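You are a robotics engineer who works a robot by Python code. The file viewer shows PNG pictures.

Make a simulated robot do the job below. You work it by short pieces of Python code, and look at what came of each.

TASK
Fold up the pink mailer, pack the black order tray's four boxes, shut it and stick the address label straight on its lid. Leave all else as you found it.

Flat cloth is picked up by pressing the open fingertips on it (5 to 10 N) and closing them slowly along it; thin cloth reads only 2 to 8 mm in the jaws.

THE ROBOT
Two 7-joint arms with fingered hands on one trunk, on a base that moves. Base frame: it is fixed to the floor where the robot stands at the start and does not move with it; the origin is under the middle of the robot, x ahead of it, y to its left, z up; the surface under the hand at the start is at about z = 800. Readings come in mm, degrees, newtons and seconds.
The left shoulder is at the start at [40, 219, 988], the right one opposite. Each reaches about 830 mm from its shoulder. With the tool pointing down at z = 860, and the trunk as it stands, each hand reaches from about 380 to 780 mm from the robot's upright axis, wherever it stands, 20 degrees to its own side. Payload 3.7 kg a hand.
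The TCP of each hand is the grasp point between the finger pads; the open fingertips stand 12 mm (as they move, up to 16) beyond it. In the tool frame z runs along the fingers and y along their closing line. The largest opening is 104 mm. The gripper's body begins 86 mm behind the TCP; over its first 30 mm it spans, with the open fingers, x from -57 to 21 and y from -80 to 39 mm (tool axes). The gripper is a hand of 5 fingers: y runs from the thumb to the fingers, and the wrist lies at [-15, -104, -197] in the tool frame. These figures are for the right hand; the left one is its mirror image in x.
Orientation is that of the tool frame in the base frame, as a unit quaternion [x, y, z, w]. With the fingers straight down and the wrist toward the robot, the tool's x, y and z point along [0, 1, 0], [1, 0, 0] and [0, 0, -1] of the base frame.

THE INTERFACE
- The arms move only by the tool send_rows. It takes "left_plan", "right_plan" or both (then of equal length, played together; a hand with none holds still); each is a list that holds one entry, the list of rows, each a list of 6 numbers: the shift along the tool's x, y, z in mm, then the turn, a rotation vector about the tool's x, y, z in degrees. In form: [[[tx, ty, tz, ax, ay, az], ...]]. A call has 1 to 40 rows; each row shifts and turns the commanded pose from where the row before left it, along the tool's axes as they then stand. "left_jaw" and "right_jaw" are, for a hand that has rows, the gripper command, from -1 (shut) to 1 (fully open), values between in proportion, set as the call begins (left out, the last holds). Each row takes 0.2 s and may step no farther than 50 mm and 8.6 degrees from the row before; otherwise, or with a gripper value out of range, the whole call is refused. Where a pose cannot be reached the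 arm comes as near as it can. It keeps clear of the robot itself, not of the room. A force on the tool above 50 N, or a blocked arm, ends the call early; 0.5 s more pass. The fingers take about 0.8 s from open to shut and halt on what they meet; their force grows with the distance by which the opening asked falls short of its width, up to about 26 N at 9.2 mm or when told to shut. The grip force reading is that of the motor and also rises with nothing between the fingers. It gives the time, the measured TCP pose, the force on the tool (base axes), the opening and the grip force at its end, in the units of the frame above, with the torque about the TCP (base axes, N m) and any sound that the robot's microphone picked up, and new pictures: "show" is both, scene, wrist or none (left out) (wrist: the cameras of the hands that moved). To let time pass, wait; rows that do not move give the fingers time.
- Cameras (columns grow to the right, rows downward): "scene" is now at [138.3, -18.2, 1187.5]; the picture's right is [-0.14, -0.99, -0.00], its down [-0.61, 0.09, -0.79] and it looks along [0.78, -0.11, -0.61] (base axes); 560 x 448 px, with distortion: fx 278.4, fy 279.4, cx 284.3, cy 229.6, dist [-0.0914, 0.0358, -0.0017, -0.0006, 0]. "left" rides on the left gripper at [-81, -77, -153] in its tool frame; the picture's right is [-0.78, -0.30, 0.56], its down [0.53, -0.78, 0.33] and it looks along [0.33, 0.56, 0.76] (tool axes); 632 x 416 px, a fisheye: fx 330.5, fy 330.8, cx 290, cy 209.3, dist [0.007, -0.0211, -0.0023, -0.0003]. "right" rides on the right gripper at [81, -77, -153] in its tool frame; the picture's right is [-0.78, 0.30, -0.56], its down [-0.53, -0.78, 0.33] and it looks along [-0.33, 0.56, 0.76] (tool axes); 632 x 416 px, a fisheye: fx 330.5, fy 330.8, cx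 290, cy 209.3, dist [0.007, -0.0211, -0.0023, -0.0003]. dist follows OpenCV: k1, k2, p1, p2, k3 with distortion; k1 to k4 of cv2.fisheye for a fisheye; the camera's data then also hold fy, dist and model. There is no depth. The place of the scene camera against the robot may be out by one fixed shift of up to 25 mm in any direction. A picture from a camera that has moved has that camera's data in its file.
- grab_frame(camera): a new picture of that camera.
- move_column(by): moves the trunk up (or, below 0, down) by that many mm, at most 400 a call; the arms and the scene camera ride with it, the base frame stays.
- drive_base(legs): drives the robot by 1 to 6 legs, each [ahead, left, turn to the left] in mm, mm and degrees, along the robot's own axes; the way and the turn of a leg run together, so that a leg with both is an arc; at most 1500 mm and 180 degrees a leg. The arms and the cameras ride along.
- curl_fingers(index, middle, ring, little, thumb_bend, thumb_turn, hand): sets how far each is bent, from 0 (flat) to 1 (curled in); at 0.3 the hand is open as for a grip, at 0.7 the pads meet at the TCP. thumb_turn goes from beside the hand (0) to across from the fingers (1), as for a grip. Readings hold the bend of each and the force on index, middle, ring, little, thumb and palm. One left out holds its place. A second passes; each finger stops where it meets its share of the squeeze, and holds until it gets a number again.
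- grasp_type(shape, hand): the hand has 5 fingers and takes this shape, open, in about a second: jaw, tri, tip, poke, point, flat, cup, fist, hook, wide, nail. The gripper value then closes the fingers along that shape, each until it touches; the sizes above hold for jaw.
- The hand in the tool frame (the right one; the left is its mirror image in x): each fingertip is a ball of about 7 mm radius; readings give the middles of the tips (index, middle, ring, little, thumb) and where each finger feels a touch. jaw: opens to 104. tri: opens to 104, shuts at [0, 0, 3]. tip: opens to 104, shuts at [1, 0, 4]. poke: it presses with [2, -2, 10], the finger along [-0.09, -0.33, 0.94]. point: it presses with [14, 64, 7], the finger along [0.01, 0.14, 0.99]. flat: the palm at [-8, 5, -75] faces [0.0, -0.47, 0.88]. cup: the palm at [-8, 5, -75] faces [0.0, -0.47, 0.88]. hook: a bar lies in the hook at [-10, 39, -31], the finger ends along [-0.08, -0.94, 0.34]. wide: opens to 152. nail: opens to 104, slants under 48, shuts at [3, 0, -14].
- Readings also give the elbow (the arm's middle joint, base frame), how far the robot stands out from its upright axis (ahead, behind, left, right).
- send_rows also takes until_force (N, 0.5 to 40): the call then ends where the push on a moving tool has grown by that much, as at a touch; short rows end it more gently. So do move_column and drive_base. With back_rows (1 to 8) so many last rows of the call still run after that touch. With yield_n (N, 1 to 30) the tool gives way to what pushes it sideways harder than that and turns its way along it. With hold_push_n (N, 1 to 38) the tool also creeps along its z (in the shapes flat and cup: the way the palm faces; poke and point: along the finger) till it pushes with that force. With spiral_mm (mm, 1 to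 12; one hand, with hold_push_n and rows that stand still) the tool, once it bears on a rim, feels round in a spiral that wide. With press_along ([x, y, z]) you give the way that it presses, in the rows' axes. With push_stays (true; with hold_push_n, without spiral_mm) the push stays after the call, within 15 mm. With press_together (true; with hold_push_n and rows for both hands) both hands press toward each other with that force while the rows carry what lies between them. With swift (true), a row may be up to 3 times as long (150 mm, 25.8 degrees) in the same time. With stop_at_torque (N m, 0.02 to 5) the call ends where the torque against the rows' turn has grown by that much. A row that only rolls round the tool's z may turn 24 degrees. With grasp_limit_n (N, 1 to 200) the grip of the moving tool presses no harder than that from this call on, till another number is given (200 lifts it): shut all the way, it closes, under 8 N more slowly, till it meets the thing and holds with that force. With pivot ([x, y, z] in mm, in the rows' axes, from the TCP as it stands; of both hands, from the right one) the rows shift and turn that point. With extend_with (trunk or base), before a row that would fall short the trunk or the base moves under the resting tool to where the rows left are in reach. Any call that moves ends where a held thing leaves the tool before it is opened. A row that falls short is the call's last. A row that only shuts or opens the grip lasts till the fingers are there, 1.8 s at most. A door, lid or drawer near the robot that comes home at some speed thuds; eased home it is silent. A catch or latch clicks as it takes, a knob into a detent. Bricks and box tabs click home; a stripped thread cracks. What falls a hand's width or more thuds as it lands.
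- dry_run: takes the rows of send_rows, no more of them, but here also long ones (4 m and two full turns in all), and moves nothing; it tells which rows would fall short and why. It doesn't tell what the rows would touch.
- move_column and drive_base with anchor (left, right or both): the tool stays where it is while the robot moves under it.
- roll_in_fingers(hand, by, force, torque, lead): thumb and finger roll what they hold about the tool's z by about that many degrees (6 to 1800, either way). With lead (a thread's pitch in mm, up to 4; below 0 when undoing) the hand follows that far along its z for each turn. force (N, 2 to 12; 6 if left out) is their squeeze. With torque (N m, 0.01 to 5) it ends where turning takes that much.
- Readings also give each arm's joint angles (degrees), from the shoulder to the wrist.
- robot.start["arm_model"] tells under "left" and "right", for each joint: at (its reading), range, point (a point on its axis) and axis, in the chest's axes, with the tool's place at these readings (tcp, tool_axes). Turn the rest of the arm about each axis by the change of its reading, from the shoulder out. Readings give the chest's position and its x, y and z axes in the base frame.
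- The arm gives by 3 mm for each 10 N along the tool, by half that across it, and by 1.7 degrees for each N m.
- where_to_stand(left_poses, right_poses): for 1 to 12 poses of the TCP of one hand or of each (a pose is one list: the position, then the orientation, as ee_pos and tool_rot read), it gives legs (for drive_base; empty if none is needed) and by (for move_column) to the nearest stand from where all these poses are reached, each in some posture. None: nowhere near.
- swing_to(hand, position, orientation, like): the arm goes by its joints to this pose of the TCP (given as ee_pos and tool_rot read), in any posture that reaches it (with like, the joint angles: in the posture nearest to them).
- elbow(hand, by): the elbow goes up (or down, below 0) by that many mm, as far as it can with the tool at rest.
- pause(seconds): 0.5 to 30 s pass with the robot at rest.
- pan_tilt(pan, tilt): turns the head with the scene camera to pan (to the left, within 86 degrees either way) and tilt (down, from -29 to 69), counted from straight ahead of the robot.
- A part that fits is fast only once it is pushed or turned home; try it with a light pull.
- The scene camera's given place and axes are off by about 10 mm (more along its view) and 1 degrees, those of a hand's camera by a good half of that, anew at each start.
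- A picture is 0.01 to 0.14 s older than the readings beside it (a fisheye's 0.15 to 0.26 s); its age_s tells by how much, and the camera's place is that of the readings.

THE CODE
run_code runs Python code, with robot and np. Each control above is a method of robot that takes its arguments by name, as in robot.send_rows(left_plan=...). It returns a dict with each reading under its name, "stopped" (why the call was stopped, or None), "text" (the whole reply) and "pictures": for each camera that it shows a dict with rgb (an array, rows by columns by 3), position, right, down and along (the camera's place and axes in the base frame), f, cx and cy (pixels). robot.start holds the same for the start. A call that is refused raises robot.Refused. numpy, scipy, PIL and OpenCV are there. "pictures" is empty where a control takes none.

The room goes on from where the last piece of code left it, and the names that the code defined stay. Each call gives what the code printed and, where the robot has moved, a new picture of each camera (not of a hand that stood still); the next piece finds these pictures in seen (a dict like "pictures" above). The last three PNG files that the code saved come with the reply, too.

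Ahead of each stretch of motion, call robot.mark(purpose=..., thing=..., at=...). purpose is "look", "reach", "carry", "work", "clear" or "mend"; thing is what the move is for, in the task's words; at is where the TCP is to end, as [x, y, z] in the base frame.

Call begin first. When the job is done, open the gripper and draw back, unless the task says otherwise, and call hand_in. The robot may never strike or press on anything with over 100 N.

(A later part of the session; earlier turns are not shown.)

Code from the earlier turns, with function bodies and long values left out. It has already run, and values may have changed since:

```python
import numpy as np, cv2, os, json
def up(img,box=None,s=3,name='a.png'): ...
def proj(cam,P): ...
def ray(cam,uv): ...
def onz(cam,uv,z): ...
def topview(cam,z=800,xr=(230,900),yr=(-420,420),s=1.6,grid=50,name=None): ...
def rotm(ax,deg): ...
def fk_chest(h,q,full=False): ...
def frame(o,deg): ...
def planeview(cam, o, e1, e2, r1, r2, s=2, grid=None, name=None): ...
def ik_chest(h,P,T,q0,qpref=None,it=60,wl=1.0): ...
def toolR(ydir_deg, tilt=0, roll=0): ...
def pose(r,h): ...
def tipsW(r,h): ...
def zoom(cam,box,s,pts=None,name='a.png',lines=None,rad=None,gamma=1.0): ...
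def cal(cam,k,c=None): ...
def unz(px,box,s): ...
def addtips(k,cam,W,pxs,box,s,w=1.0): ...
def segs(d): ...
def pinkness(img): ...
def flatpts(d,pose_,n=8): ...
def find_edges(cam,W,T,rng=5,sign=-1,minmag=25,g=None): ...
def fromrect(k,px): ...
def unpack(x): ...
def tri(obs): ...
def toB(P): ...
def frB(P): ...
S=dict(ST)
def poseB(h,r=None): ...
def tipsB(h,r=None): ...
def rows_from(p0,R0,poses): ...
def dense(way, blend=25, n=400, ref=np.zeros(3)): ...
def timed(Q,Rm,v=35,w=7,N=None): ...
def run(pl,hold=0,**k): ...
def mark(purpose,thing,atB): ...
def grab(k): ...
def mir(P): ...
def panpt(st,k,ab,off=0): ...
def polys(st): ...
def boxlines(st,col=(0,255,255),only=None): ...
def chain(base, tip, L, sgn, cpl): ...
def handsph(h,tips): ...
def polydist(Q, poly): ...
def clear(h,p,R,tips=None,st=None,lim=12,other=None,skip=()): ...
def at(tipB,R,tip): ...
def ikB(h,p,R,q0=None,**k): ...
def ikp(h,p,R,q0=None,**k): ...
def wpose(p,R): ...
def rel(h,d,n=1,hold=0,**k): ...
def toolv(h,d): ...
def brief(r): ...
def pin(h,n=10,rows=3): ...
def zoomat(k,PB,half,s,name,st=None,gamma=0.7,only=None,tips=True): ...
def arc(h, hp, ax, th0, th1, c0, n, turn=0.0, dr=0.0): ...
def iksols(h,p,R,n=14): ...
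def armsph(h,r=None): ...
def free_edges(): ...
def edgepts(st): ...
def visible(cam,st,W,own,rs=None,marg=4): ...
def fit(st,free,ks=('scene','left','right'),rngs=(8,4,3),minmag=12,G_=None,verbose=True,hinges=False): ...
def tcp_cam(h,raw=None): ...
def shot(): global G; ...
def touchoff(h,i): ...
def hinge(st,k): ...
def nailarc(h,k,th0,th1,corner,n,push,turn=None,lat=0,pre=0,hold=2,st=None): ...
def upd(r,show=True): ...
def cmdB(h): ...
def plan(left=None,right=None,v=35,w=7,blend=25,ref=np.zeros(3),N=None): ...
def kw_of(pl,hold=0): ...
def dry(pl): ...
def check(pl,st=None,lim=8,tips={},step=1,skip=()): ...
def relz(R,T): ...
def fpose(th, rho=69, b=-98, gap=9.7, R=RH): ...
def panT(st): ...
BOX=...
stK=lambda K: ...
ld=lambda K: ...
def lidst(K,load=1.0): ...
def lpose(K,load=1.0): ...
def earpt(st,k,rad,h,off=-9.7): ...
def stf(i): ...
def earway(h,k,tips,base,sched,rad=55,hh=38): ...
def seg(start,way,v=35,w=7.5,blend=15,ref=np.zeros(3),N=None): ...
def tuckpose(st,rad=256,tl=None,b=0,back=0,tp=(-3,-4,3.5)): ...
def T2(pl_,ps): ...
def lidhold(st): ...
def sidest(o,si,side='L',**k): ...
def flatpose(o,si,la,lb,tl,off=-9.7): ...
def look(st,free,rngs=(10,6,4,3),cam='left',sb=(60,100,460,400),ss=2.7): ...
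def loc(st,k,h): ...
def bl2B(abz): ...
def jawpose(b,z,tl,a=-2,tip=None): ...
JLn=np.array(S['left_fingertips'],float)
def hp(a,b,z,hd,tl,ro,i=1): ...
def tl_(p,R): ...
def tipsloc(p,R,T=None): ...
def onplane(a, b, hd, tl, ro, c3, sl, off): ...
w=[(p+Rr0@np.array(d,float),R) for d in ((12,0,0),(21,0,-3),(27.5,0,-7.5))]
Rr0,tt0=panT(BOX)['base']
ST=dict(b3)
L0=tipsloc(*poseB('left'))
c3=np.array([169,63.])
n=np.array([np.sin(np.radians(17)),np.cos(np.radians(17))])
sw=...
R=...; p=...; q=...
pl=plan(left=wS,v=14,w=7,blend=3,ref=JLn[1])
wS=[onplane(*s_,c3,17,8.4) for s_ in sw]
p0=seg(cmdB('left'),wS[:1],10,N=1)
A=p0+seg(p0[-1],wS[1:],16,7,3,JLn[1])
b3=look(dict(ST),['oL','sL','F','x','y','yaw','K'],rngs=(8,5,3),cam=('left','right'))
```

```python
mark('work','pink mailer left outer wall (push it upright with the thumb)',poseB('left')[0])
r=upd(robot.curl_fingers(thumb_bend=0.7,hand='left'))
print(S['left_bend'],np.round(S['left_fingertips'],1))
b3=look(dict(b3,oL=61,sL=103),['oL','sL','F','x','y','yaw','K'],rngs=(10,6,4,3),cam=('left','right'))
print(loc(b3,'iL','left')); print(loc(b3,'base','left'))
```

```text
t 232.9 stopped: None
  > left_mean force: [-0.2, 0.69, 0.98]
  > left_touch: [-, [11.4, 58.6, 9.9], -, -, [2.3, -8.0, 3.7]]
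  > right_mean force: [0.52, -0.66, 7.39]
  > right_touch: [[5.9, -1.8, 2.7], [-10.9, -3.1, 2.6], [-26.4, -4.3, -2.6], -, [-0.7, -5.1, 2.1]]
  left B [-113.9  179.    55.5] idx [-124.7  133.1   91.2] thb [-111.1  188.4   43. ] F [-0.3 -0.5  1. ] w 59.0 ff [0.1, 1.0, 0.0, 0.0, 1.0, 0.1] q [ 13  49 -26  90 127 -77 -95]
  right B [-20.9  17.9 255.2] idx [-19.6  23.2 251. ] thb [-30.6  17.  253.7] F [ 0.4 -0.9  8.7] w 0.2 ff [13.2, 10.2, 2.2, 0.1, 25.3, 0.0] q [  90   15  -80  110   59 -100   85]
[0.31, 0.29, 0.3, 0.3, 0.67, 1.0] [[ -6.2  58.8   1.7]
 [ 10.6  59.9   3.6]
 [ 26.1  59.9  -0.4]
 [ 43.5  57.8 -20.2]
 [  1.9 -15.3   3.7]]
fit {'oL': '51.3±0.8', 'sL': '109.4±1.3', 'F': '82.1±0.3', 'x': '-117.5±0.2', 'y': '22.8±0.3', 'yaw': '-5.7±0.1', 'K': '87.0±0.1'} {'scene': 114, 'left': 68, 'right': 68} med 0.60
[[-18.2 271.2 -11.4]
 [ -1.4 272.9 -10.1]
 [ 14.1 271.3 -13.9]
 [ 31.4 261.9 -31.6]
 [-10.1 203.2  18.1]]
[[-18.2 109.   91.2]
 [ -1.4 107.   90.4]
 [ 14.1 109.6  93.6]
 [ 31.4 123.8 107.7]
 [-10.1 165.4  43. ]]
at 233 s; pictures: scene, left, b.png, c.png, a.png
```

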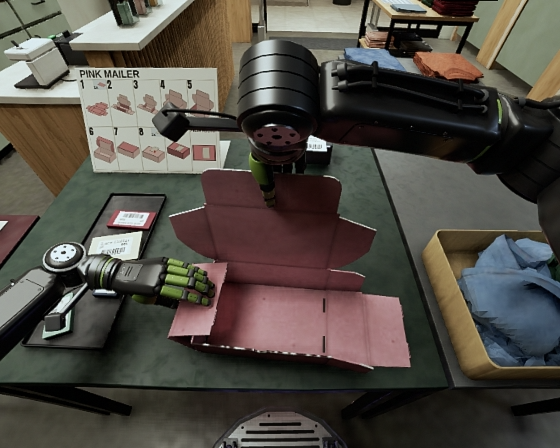

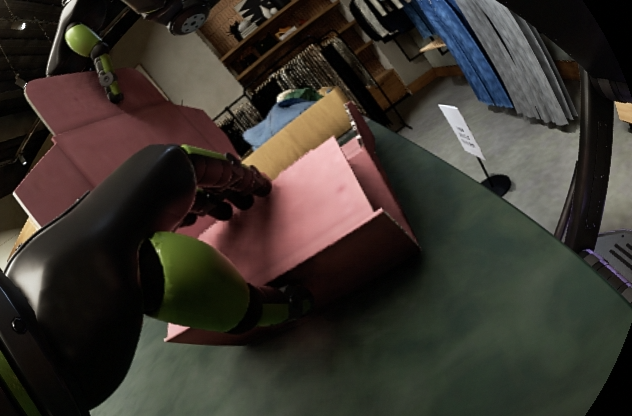

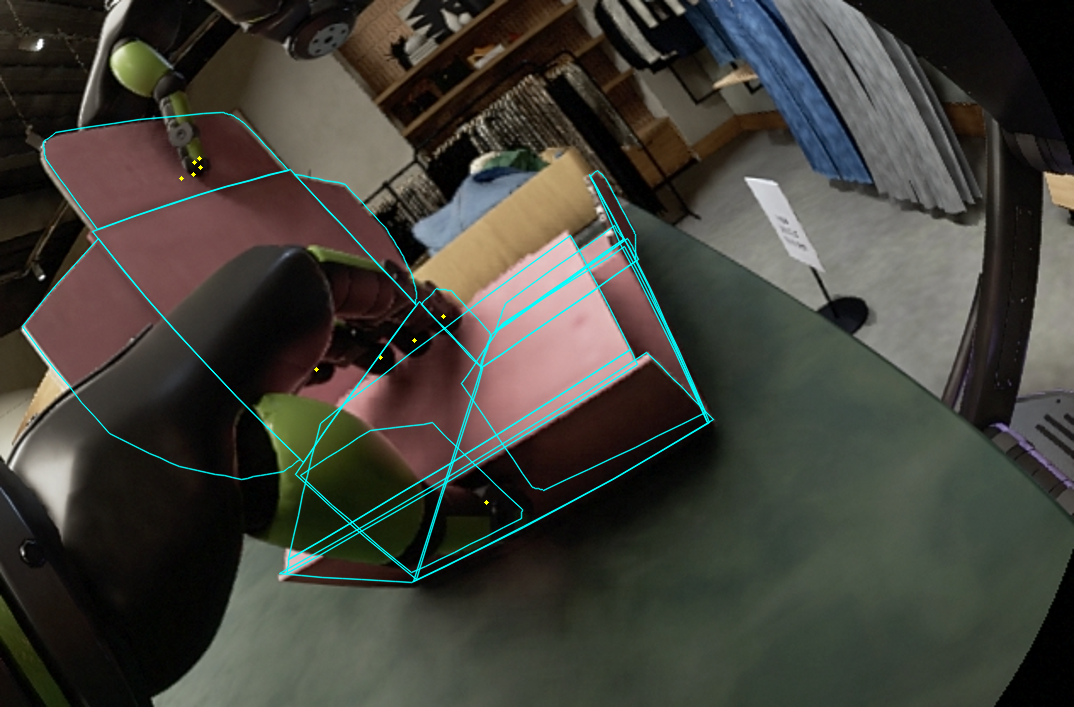

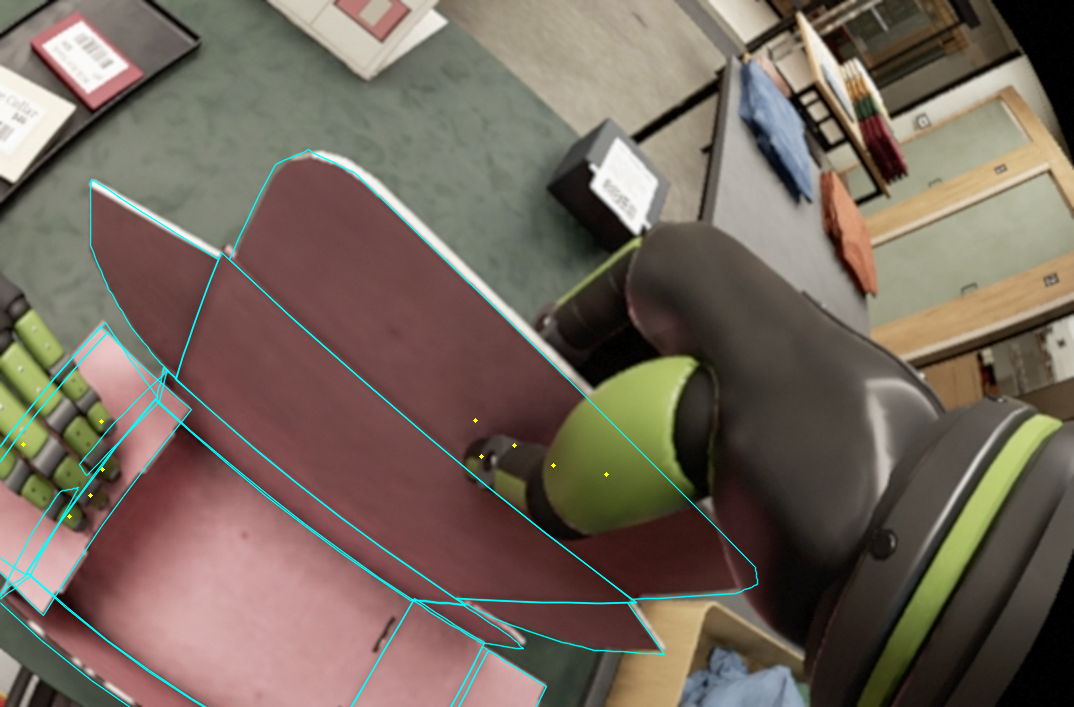

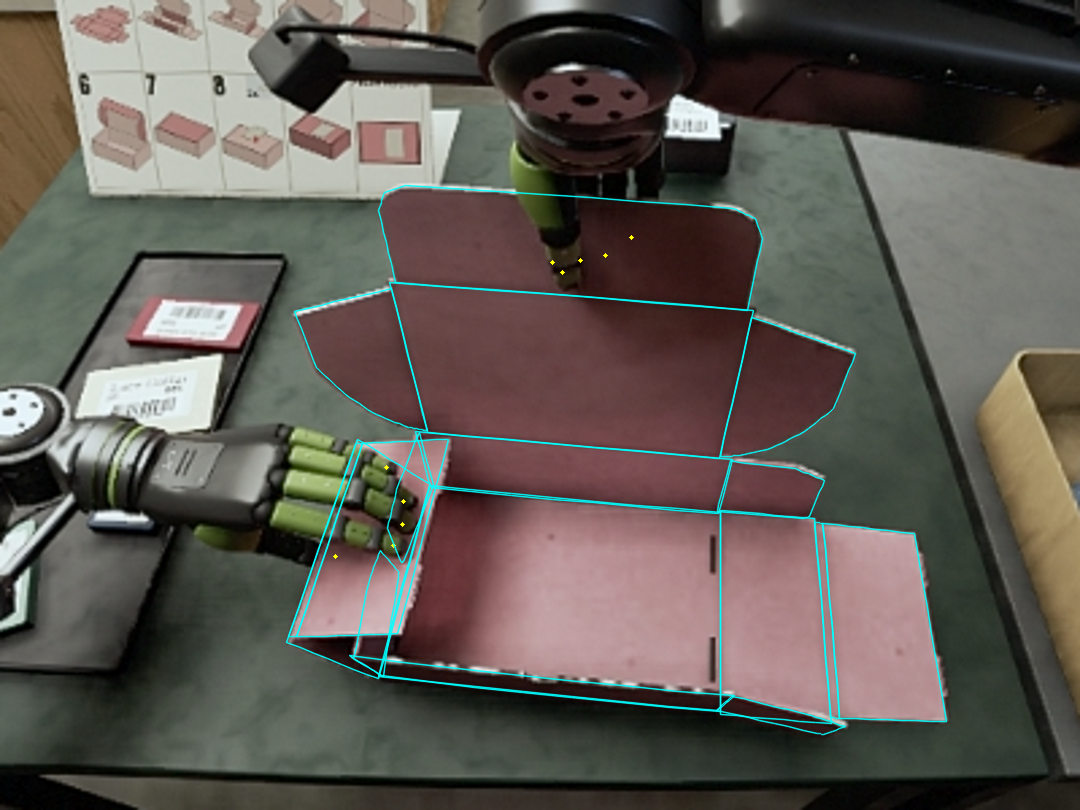

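```python
BOX.update({k:b3[k] for k in ('x','y','yaw','F','K')}); Rr0,tt0=panT(BOX)['base']
JT=np.array(S['left_fingertips'],float); JT[4]=[1.5,-9,3.7]
def twopose(o,sl,s=54,a=-1,off=8.3,T=None,sg=1):
    T=JT if T is None else T
    o_=np.radians(o); c1=np.array([123.2,-0.8]); th=c1+s*np.array([np.cos(o_),np.sin(o_)])+8.6*np.array([np.sin(o_),-np.cos(o_)])
    c2=c1+78.5*np.array([np.cos(o_),np.sin(o_)]); n=np.array([np.sin(np.radians(sl)),np.cos(np.radians(sl))])
    best=None
    for tl in np.arange(-20,50,0.25):
        R=toolR(BOX['yaw']-90*sg,tl); p=bl2B((a-9,sg*th[0],th[1]))-R@T[4]; L=tipsloc(p,R,T)[:3]*[1,sg,1]
        d=((L[:,1:]-c2)@n).min()-off
        if best is None or abs(d)<best[0]: best=(abs(d),tl,p,R,np.round(L[1],1),np.round(np.linalg.norm(L[1,1:]-c2),1))
    print(o,sl,'tilt',best[1],'mid',best[4],'r',best[5],'thumb',np.round(th,1))
    return best[2],best[3]
w=[twopose(62,9.5,58),twopose(70,3.5,57),twopose(78,-4,56),twopose(85,-12,55),twopose(90,-22,53)]
print(np.round(tipsloc(*poseB('left'),JT),1))
pl=plan(left=w,v=8,w=4,blend=2,ref=JT[4]); print(len(pl['left']))
mark('work','pink mailer left side wall (roll the inner wall over the ears)',w[-1][0])
r=run(pl,hold=2)
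b3=look(dict(b3,oL=90,sL=104,iL=8),['oL','iL','F','x','y','yaw','K'],rngs=(10,6,4,3),cam=('left','right'))
print(loc(b3,'iL','left')); print(loc(b3,'base','left'))
```

```text
62 9.5 tilt 35.75 mid [ -0.9 102.2  86.7] r 60.7 thumb [158.   46.4]
70 3.5 tilt 30.5 mid [-0.9 91.5 84.9] r 59.8 thumb [150.8  49.8]
78 -4 tilt 23.75 mid [-0.9 80.2 80. ] r 59.4 thumb [143.3  52.2]
85 -12 tilt 16.75 mid [-0.9 70.6 73.2] r 59.6 thumb [136.6  53.2]
90 -22 tilt 8.5 mid [-0.9 63.7 62.5] r 61.4 thumb [131.8  52.2]
[[-18.2 109.   91.2]
 [ -1.4 107.   90.4]
 [ 14.1 109.6  93.6]
 [ 31.4 123.8 107.7]
 [-10.5 160.5  47. ]]
9
t 235.0 stopped: stopped in row 8 (left hand): the held thing left the tool; the commanded pose is now the measured one
  > left_touch: [[-6.6, 55.9, 8.3], [11.0, 59.3, 8.9], -, -, -]
  > right_touch: [[6.3, -0.9, 2.9], [-10.4, -3.7, 2.9], [-26.3, -4.6, -2.3], -, [-1.5, -5.1, 2.3]]
  left B [-114.4  151.    64. ] idx [-126.3   95.5   80.5] thb [-112.8  158.6   58.3] F [0.7 1.2 2.4] w 53.4 ff [0.4, 2.2, 0.0, 0.1, 0.1, 0.0] q [ 22  53 -35 107 105 -68 -71]
  right B [-21.8  15.3 254.1] idx [-20.5  20.7 249.9] thb [-31.5  14.4 252.6] F [ 0.8 -0.1  6.6] w 0.2 ff [13.1, 11.5, 1.1, 0.1, 25.3, 0.0] q [  90   15  -80  110   59 -100   85]
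fit {'oL': '90.4±0.5', 'iL': '-7.5±0.9', 'F': '85.3±0.3', 'x': '-116.0±0.3', 'y': '20.6±0.3', 'yaw': '-4.7±0.1', 'K': '87.4±0.1'} {'scene': 108, 'left': 63, 'right': 76} med 0.58
[[-16.4 249.9 -10.3]
 [  1.  253.2  -8.8]
 [ 15.9 250.7 -12.7]
 [ 33.4 240.8 -29.9]
 [ -8.2 189.   19.4]]
[[-16.4  73.8  80.5]
 [  1.   70.8  78.7]
 [ 15.9  72.8  82.9]
 [ 33.4  80.6 101.1]
 [ -8.2 137.8  58.3]]
at 235 s; pictures: scene, left, b.png, c.png, a.png
```

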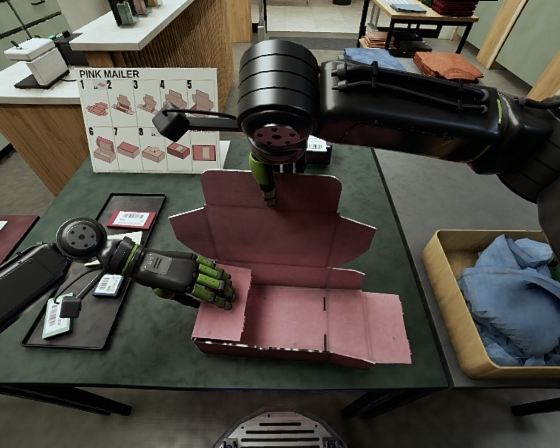

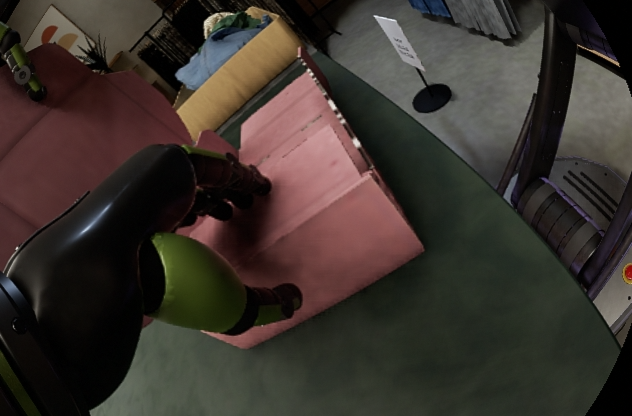

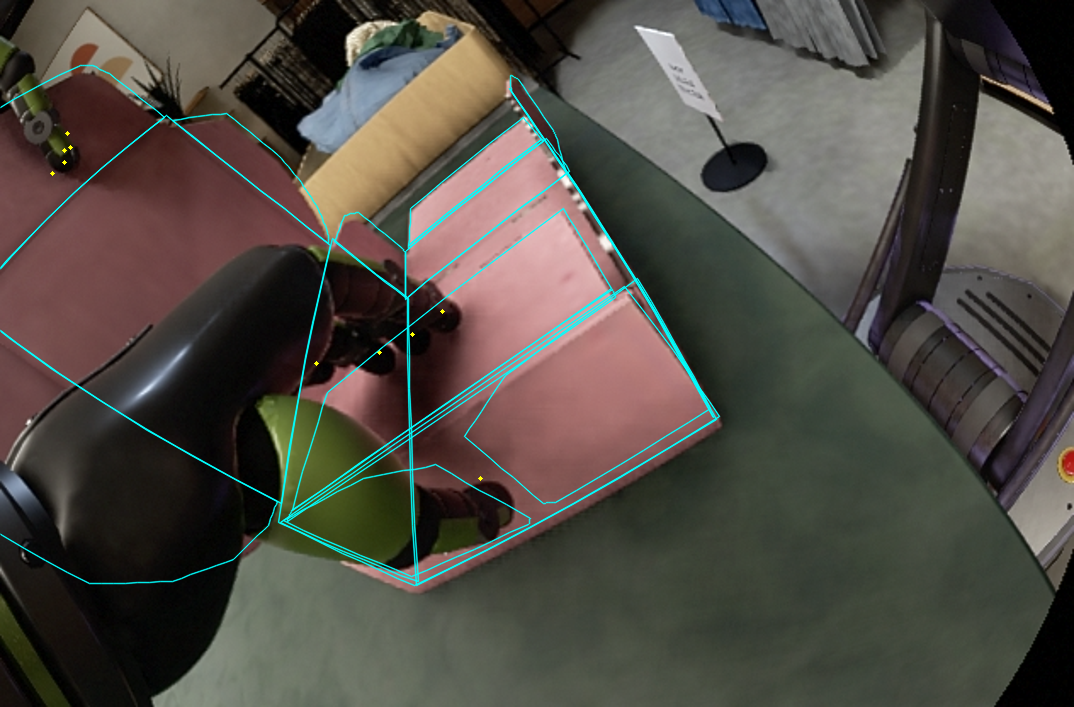

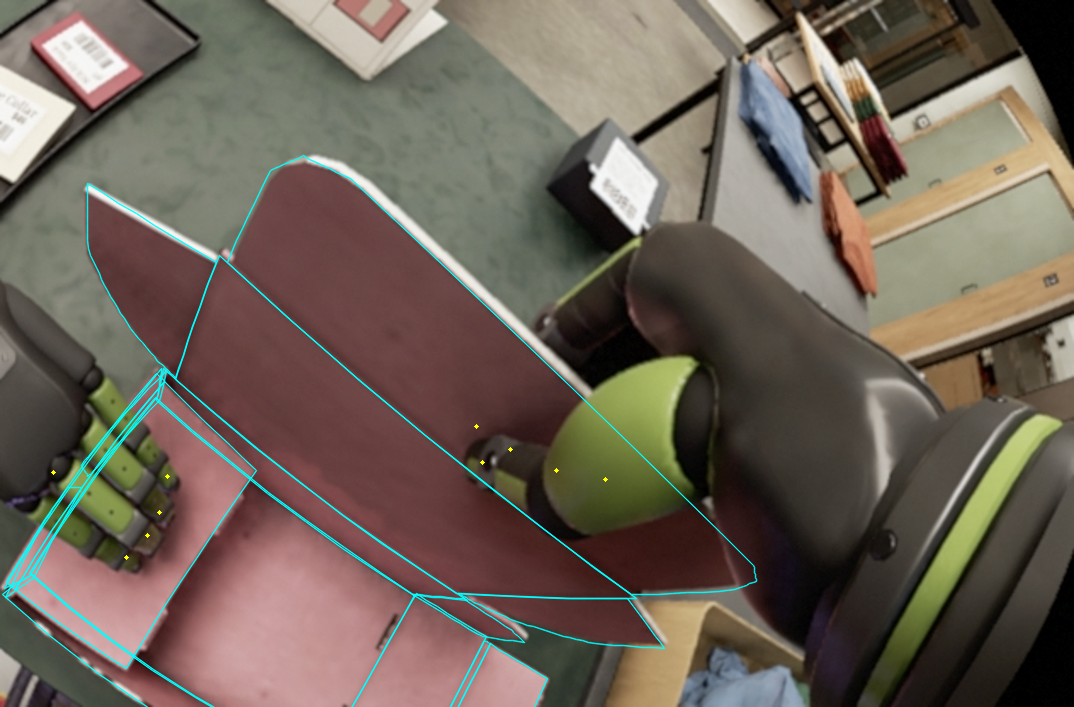

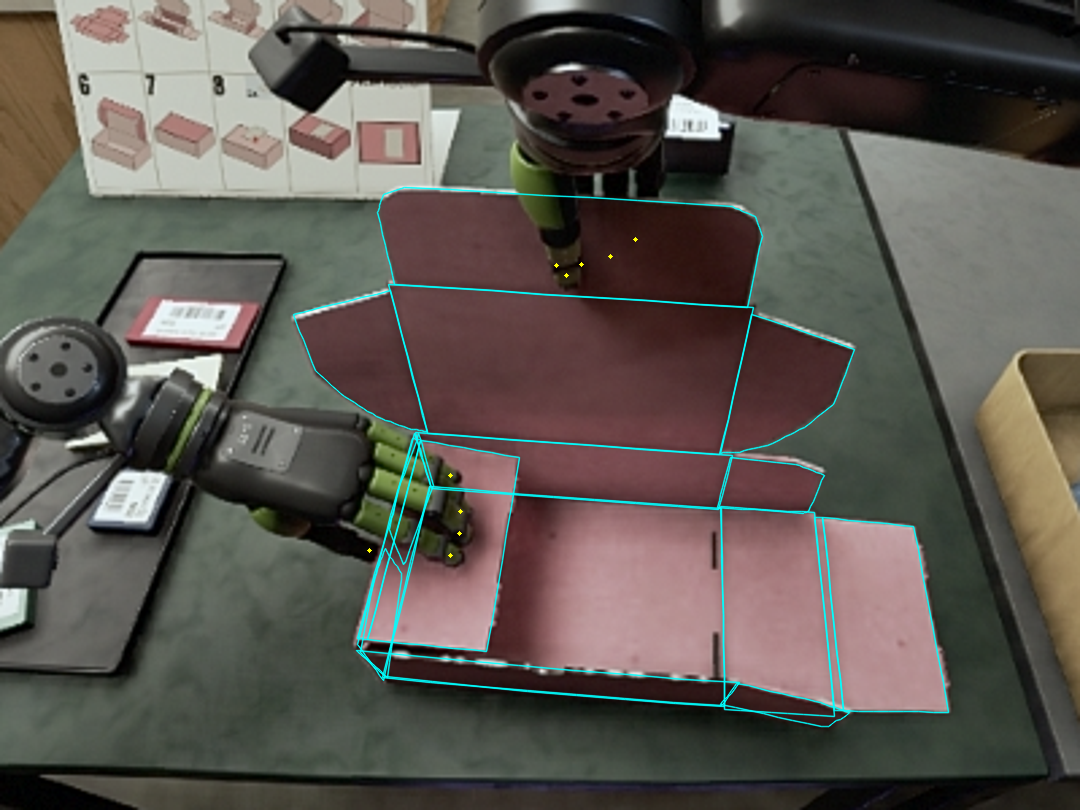

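```python
BOX.update({k:b3[k] for k in ('x','y','yaw','F','K')}); Rr0,tt0=panT(BOX)['base']
JT=np.array(S['left_fingertips'],float); print(np.round(JT,1),S['left_bend'])
w=[twopose(89,-16,53,off=8.5),twopose(90,-28,46,off=8.5),twopose(90,-42,36,off=8.5)]
pl=plan(left=w,v=8,w=4,blend=2,ref=JT[4]); print(len(pl['left']))
mark('work','pink mailer left side wall (roll the inner wall down)',w[-1][0])
r=run(pl,hold=2)
b3=look(dict(b3,oL=90,sL=115,iL=17),['oL','iL','F','x','y','yaw','K'],rngs=(10,6,4,3),cam=('left','right'))
print(loc(b3,'iL','left')); print(loc(b3,'base','left'))
```

```text
[[ -6.2  58.8   1.7]
 [ 11.3  60.8   4.3]
 [ 26.1  59.9  -0.4]
 [ 43.5  57.8 -20.2]
 [  0.8  -9.1   3.1]] [0.31, 0.29, 0.3, 0.3, 0.71, 1.0]
89 -16 tilt 15.5 mid [ 0.5 65.  69.6] r 60.1 thumb [132.7  52. ]
90 -28 tilt 9.25 mid [ 0.5 62.6 55.3] r 64.6 thumb [131.8  45.2]
90 -42 tilt 0.0 mid [ 0.5 61.9 34. ] r 75.3 thumb [131.8  35.2]
7
t 237.3 stopped: None
  > left_mean force: [1.74, 4.04, 4.0]
  > left_touch: [[-6.0, 55.0, 6.4], [11.0, 57.0, 9.1], -, -, [-4.0, 0.4, 2.8]]
  > right_mean force: [-0.27, -2.41, 6.23]
  > right_touch: [[6.2, -0.9, 3.0], [-10.4, -3.1, 4.5], [-26.2, -3.8, -1.9], -, [-1.2, -3.8, 1.7]]
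  left B [-115.4  146.4   38.7] idx [-126.2   88.3   36.6] thb [-118.9  151.1   35.6] F [1.1 4.7 2.8] w 49.8 ff [0.7, 1.5, 0.0, 0.0, 5.4, 0.0] q [ 29  50 -45 113  82 -72 -51]
  right B [-21.7  15.8 254. ] idx [-20.4  21.1 249.8] thb [-31.4  14.9 252.5] F [ 0.2 -2.5  8.2] w 0.2 ff [12.7, 10.8, 1.8, 0.0, 25.3, 0.0] q [  90   15  -80  110   59 -100   85]
fit {'oL': '92.4±0.8', 'iL': '17.8±0.6', 'F': '83.9±0.3', 'x': '-116.0±0.3', 'y': '19.6±0.3', 'yaw': '-4.2±0.1', 'K': '87.3±0.1'} {'scene': 94, 'left': 55, 'right': 70} med 0.46
[[-15.2 267.8  -6.9]
 [  2.3 271.1  -6.6]
 [ 17.  267.1  -9.4]
 [ 34.4 251.7 -22.1]
 [-12.5 224.   38.7]]
[[-15.2  67.8  36.6]
 [  2.3  65.7  34.1]
 [ 17.   66.5  38.9]
 [ 34.4  68.3  58.8]
 [-12.5 131.   35.6]]
at 237 s; pictures: scene, left, b.png, c.png, a.png
```

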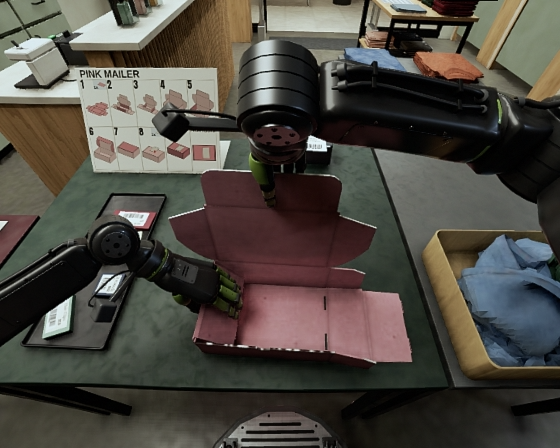

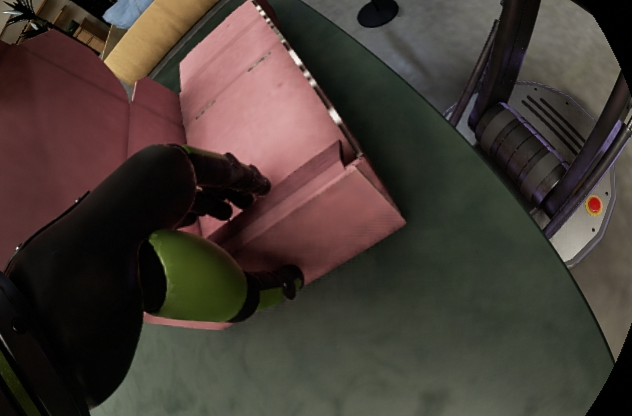

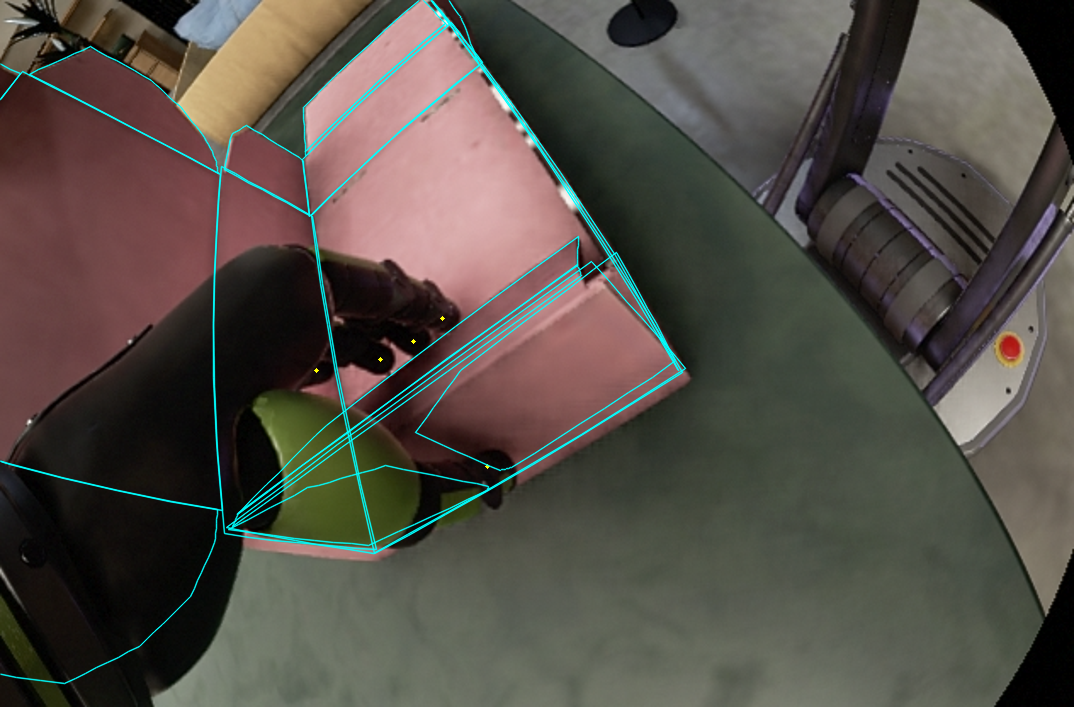

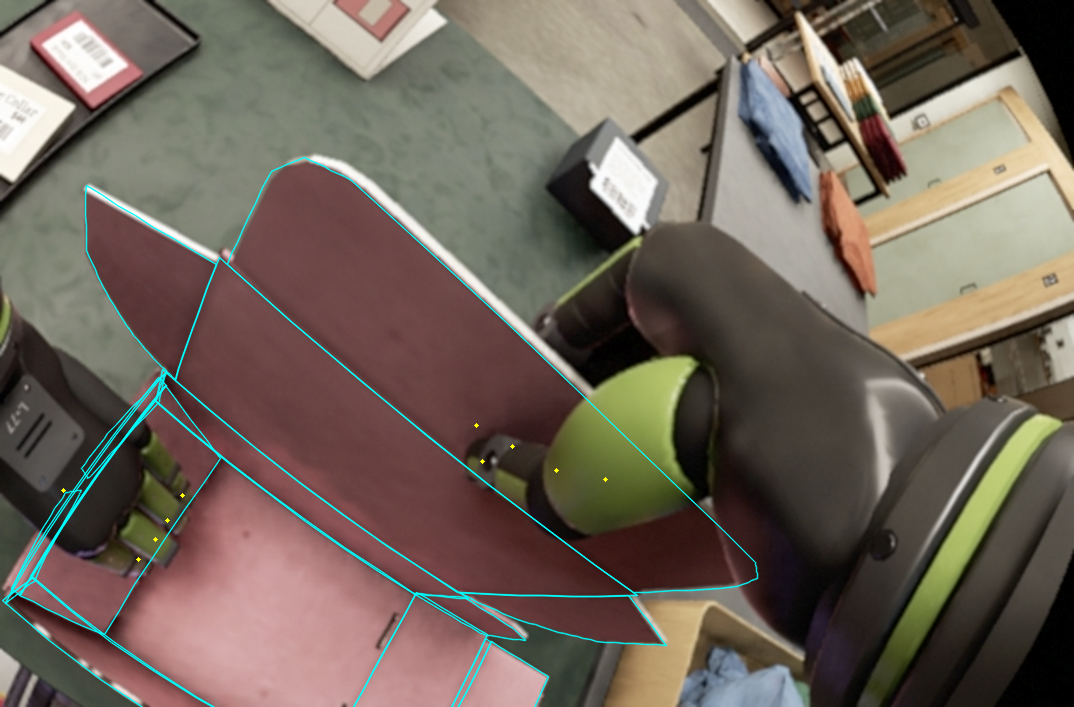

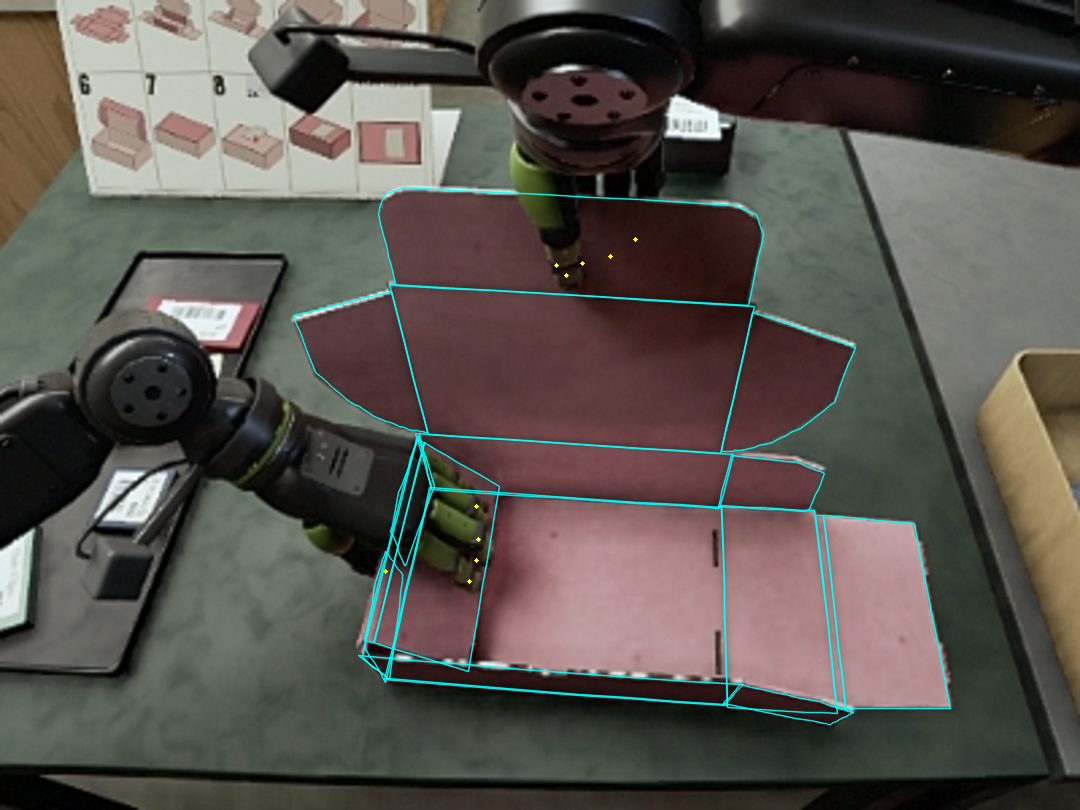

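```python
mark('work','pink mailer left inner wall (press it out against the ears)',poseB('left')[0])
r=upd(robot.curl_fingers(index=0.8,middle=0.8,ring=0.8,little=0.6,hand='left'))
print(S['left_bend'],np.round(S['left_fingertips'],1))
b3=look(dict(b3,oL=90,sL=100,iL=70),['oL','iL','F','x','y','yaw','K'],rngs=(10,6,4,3),cam=('left','right'))
print(loc(b3,'base','left'))
```

```text
t 238.6 stopped: None
  > left_mean force: [0.16, 0.9, 1.31]
  > left_touch: [-, -, [32.7, 25.5, 3.9], -, [-4.1, 1.4, 0.3]]
  > right_mean force: [0.26, -1.4, 7.85]
  > right_touch: [[5.9, -1.4, 3.1], [-6.3, -1.5, 3.3], [-27.2, -4.3, -0.4], -, [0.0, -4.6, 2.0]]
  left B [-116.1  145.3   37.9] idx [-126.1  103.7   32. ] thb [-119.3  148.4   36.6] F [ 0.4  2.3 -0.3] w 30.3 ff [0.0, 0.0, 6.6, 0.1, 9.3, 0.0] q [ 29  50 -45 113  83 -72 -51]
  right B [-21.5  15.6 254. ] idx [-20.1  21.  249.8] thb [-31.1  14.7 252.5] F [ 1.7 -1.9  8.4] w 0.2 ff [13.4, 11.3, 2.8, 0.1, 25.9, 0.0] q [  90   15  -80  110   59 -100   85]
[0.42, 0.38, 0.52, 0.57, 0.74, 1.0] [[ -6.6  42.3   5.7]
 [ 10.9  48.1   4.7]
 [ 31.6  28.7   1.4]
 [ 44.4  26.2 -10.6]
 [ -3.5  -2.9   1.3]]
fit {'oL': '86.5±2.0', 'iL': '105.4±23.0', 'F': '83.9±0.3', 'x': '-113.0±0.3', 'y': '17.8±0.3', 'yaw': '-2.7±0.1', 'K': '88.0±0.1'} {'scene': 94, 'left': 56, 'right': 63} med 0.57
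[[-17.   85.1  32. ]
 [  0.3  78.7  33. ]
 [ 21.6  97.4  36.5]
 [ 34.4  99.4  48.6]
 [-12.4 130.2  36.6]]
at 239 s; pictures: scene, left, b.png, c.png, a.png
```

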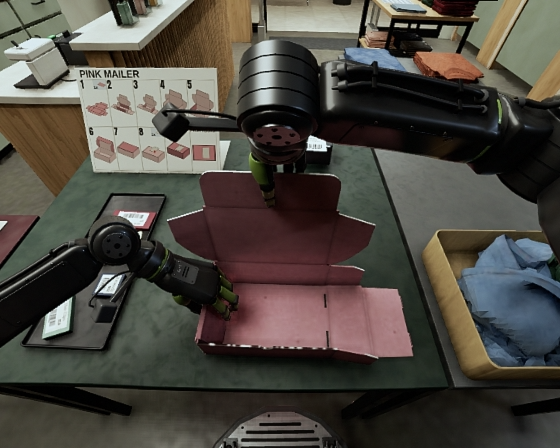

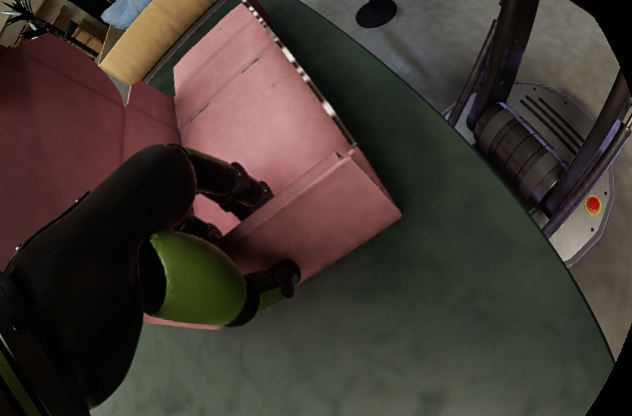

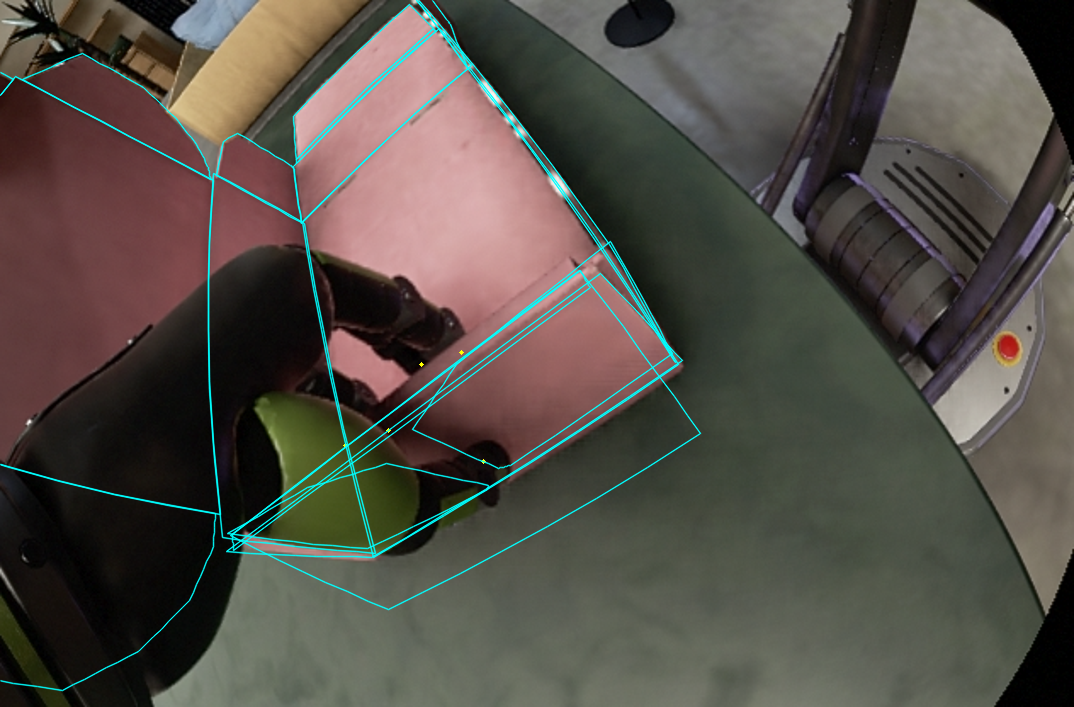

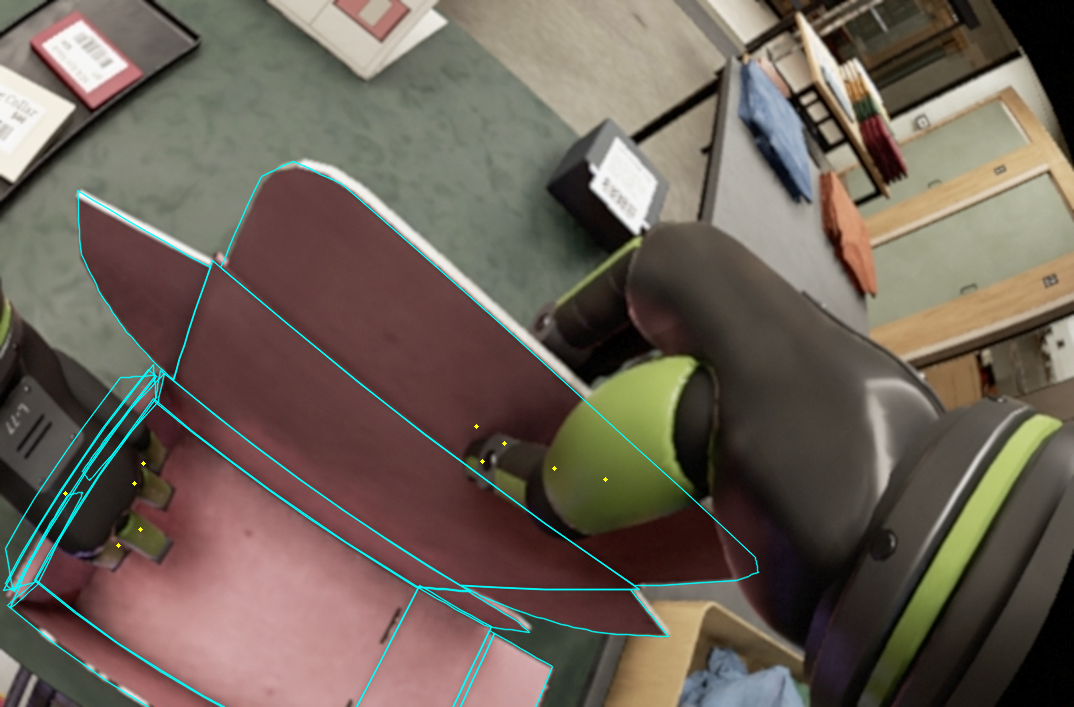

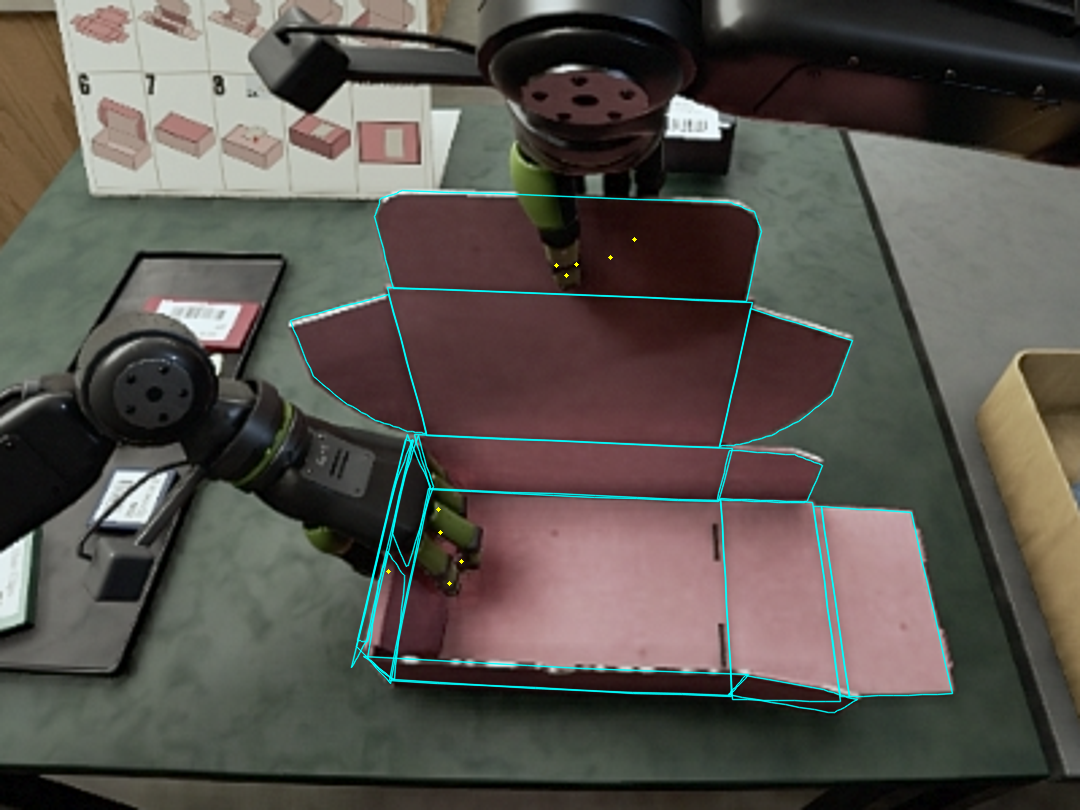

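```python
r=upd(robot.pause(seconds=2.0))
print(S['left_bend'],np.round(S['left_fingertips'],1)); print(loc(b3,'base','left'))
```

```text
t 240.6 stopped: None
  > left_mean force: [-0.53, 0.25, 0.14]
  > left_touch: [-, -, [31.9, 23.5, 4.0], [42.9, 18.9, -10.1], [-4.5, 1.4, 1.1]]
  > right_mean force: [0.53, 0.03, 6.75]
  > right_touch: [[6.0, -1.0, 3.5], [-10.5, -1.7, 3.7], [-27.3, -3.3, -1.2], -, [0.3, -5.0, 1.9]]
  left B [-117.8  144.2   37.6] idx [-127.8  102.6   31.7] thb [-121.7  148.2   36.2] F [-0.9 -0.1  0. ] w 30.7 ff [0.0, 0.0, 6.5, 0.6, 6.8, 0.0] q [ 29  50 -45 113  83 -71 -51]
  right B [-21.   16.8 253.5] idx [-19.7  22.2 249.3] thb [-30.7  15.9 252. ] F [0.6 0.3 6.4] w 0.2 ff [12.9, 10.6, 3.1, 0.1, 26.7, 0.0] q [  90   15  -80  110   59 -100   85]
[0.42, 0.38, 0.53, 0.59, 0.72, 1.0] [[ -6.6  42.3   5.7]
 [ 10.9  48.1   4.7]
 [ 31.8  28.2   1.9]
 [ 42.7  24.3 -11.9]
 [ -4.3  -3.7   1.4]]
[[-18.7  84.   31.7]
 [ -1.4  77.6  32.7]
 [ 20.2  96.7  35.7]
 [ 31.1 100.2  49.6]
 [-14.8 129.8  36.2]]
at 241 s; pictures: scene
```

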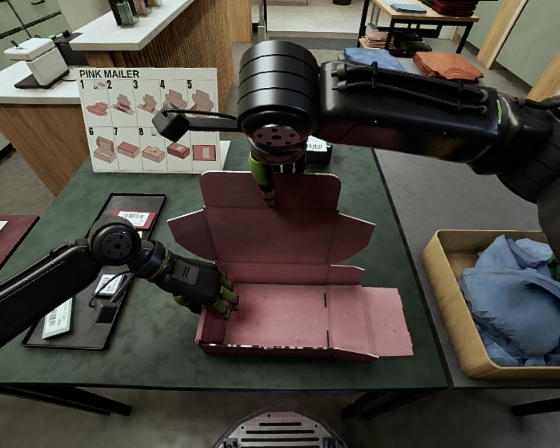

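```python
r=upd(robot.send_rows(left_plan=[[[0]*6]],left_jaw=-1))
print(S['left_bend'],np.round(S['left_fingertips'],1))
b3=look(dict(b3,oL=90,sL=100,iL=70),['oL','F','x','y','yaw','K'],rngs=(8,6,4,3),cam=('left','right'))
print(loc(b3,'base','left'))
```

```text
t 241.3 stopped: None
  > left_mean force: [0.12, -2.51, -0.1]
  > left_touch: [-, -, [28.1, 23.3, 3.5], -, -]
  > right_mean force: [0.87, 1.6, 6.89]
  > right_touch: [[1.8, -1.4, 2.3], [-10.6, -2.1, 4.5], [-26.7, -3.9, -1.1], -, [-0.6, -4.3, 2.9]]
  left B [-115.6  143.    37.5] idx [-125.2  100.    33.2] thb [-114.8  155.    35.1] F [ 1.5 -2.3 -0.5] w 41.7 ff [0.0, 0.0, 2.2, 0.1, 0.0, 0.0] q [ 29  50 -45 113  82 -71 -51]
  right B [-21.   17.1 253.4] idx [-18.   19.6 250. ] thb [-30.6  16.2 251.9] F [0.9 0.4 6.4] w 0.2 ff [11.8, 12.7, 3.2, 0.1, 25.9, 0.1] q [  90   15  -80  110   59 -100   85]
[0.42, 0.43, 0.54, 0.59, 0.67, 1.0] [[ -6.2  43.7   4.2]
 [ 11.4  41.3   3.9]
 [ 29.   27.8   0.4]
 [ 43.3  22.5 -12.1]
 [ -0.2 -12.    2.5]]
fit {'oL': '89.5±1.1', 'F': '83.9±0.3', 'x': '-113.3±0.2', 'y': '17.1±0.3', 'yaw': '-2.0±0.1', 'K': '88.3±0.1'} {'scene': 91, 'left': 49, 'right': 62} med 0.44
[[-14.8  82.3  33.2]
 [  2.9  84.   33.6]
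 [ 21.1  96.7  37.2]
 [ 35.5 101.3  49.8]
 [ -6.3 137.7  35.1]]
at 241 s; pictures: scene, left, b.png, c.png, a.png
```

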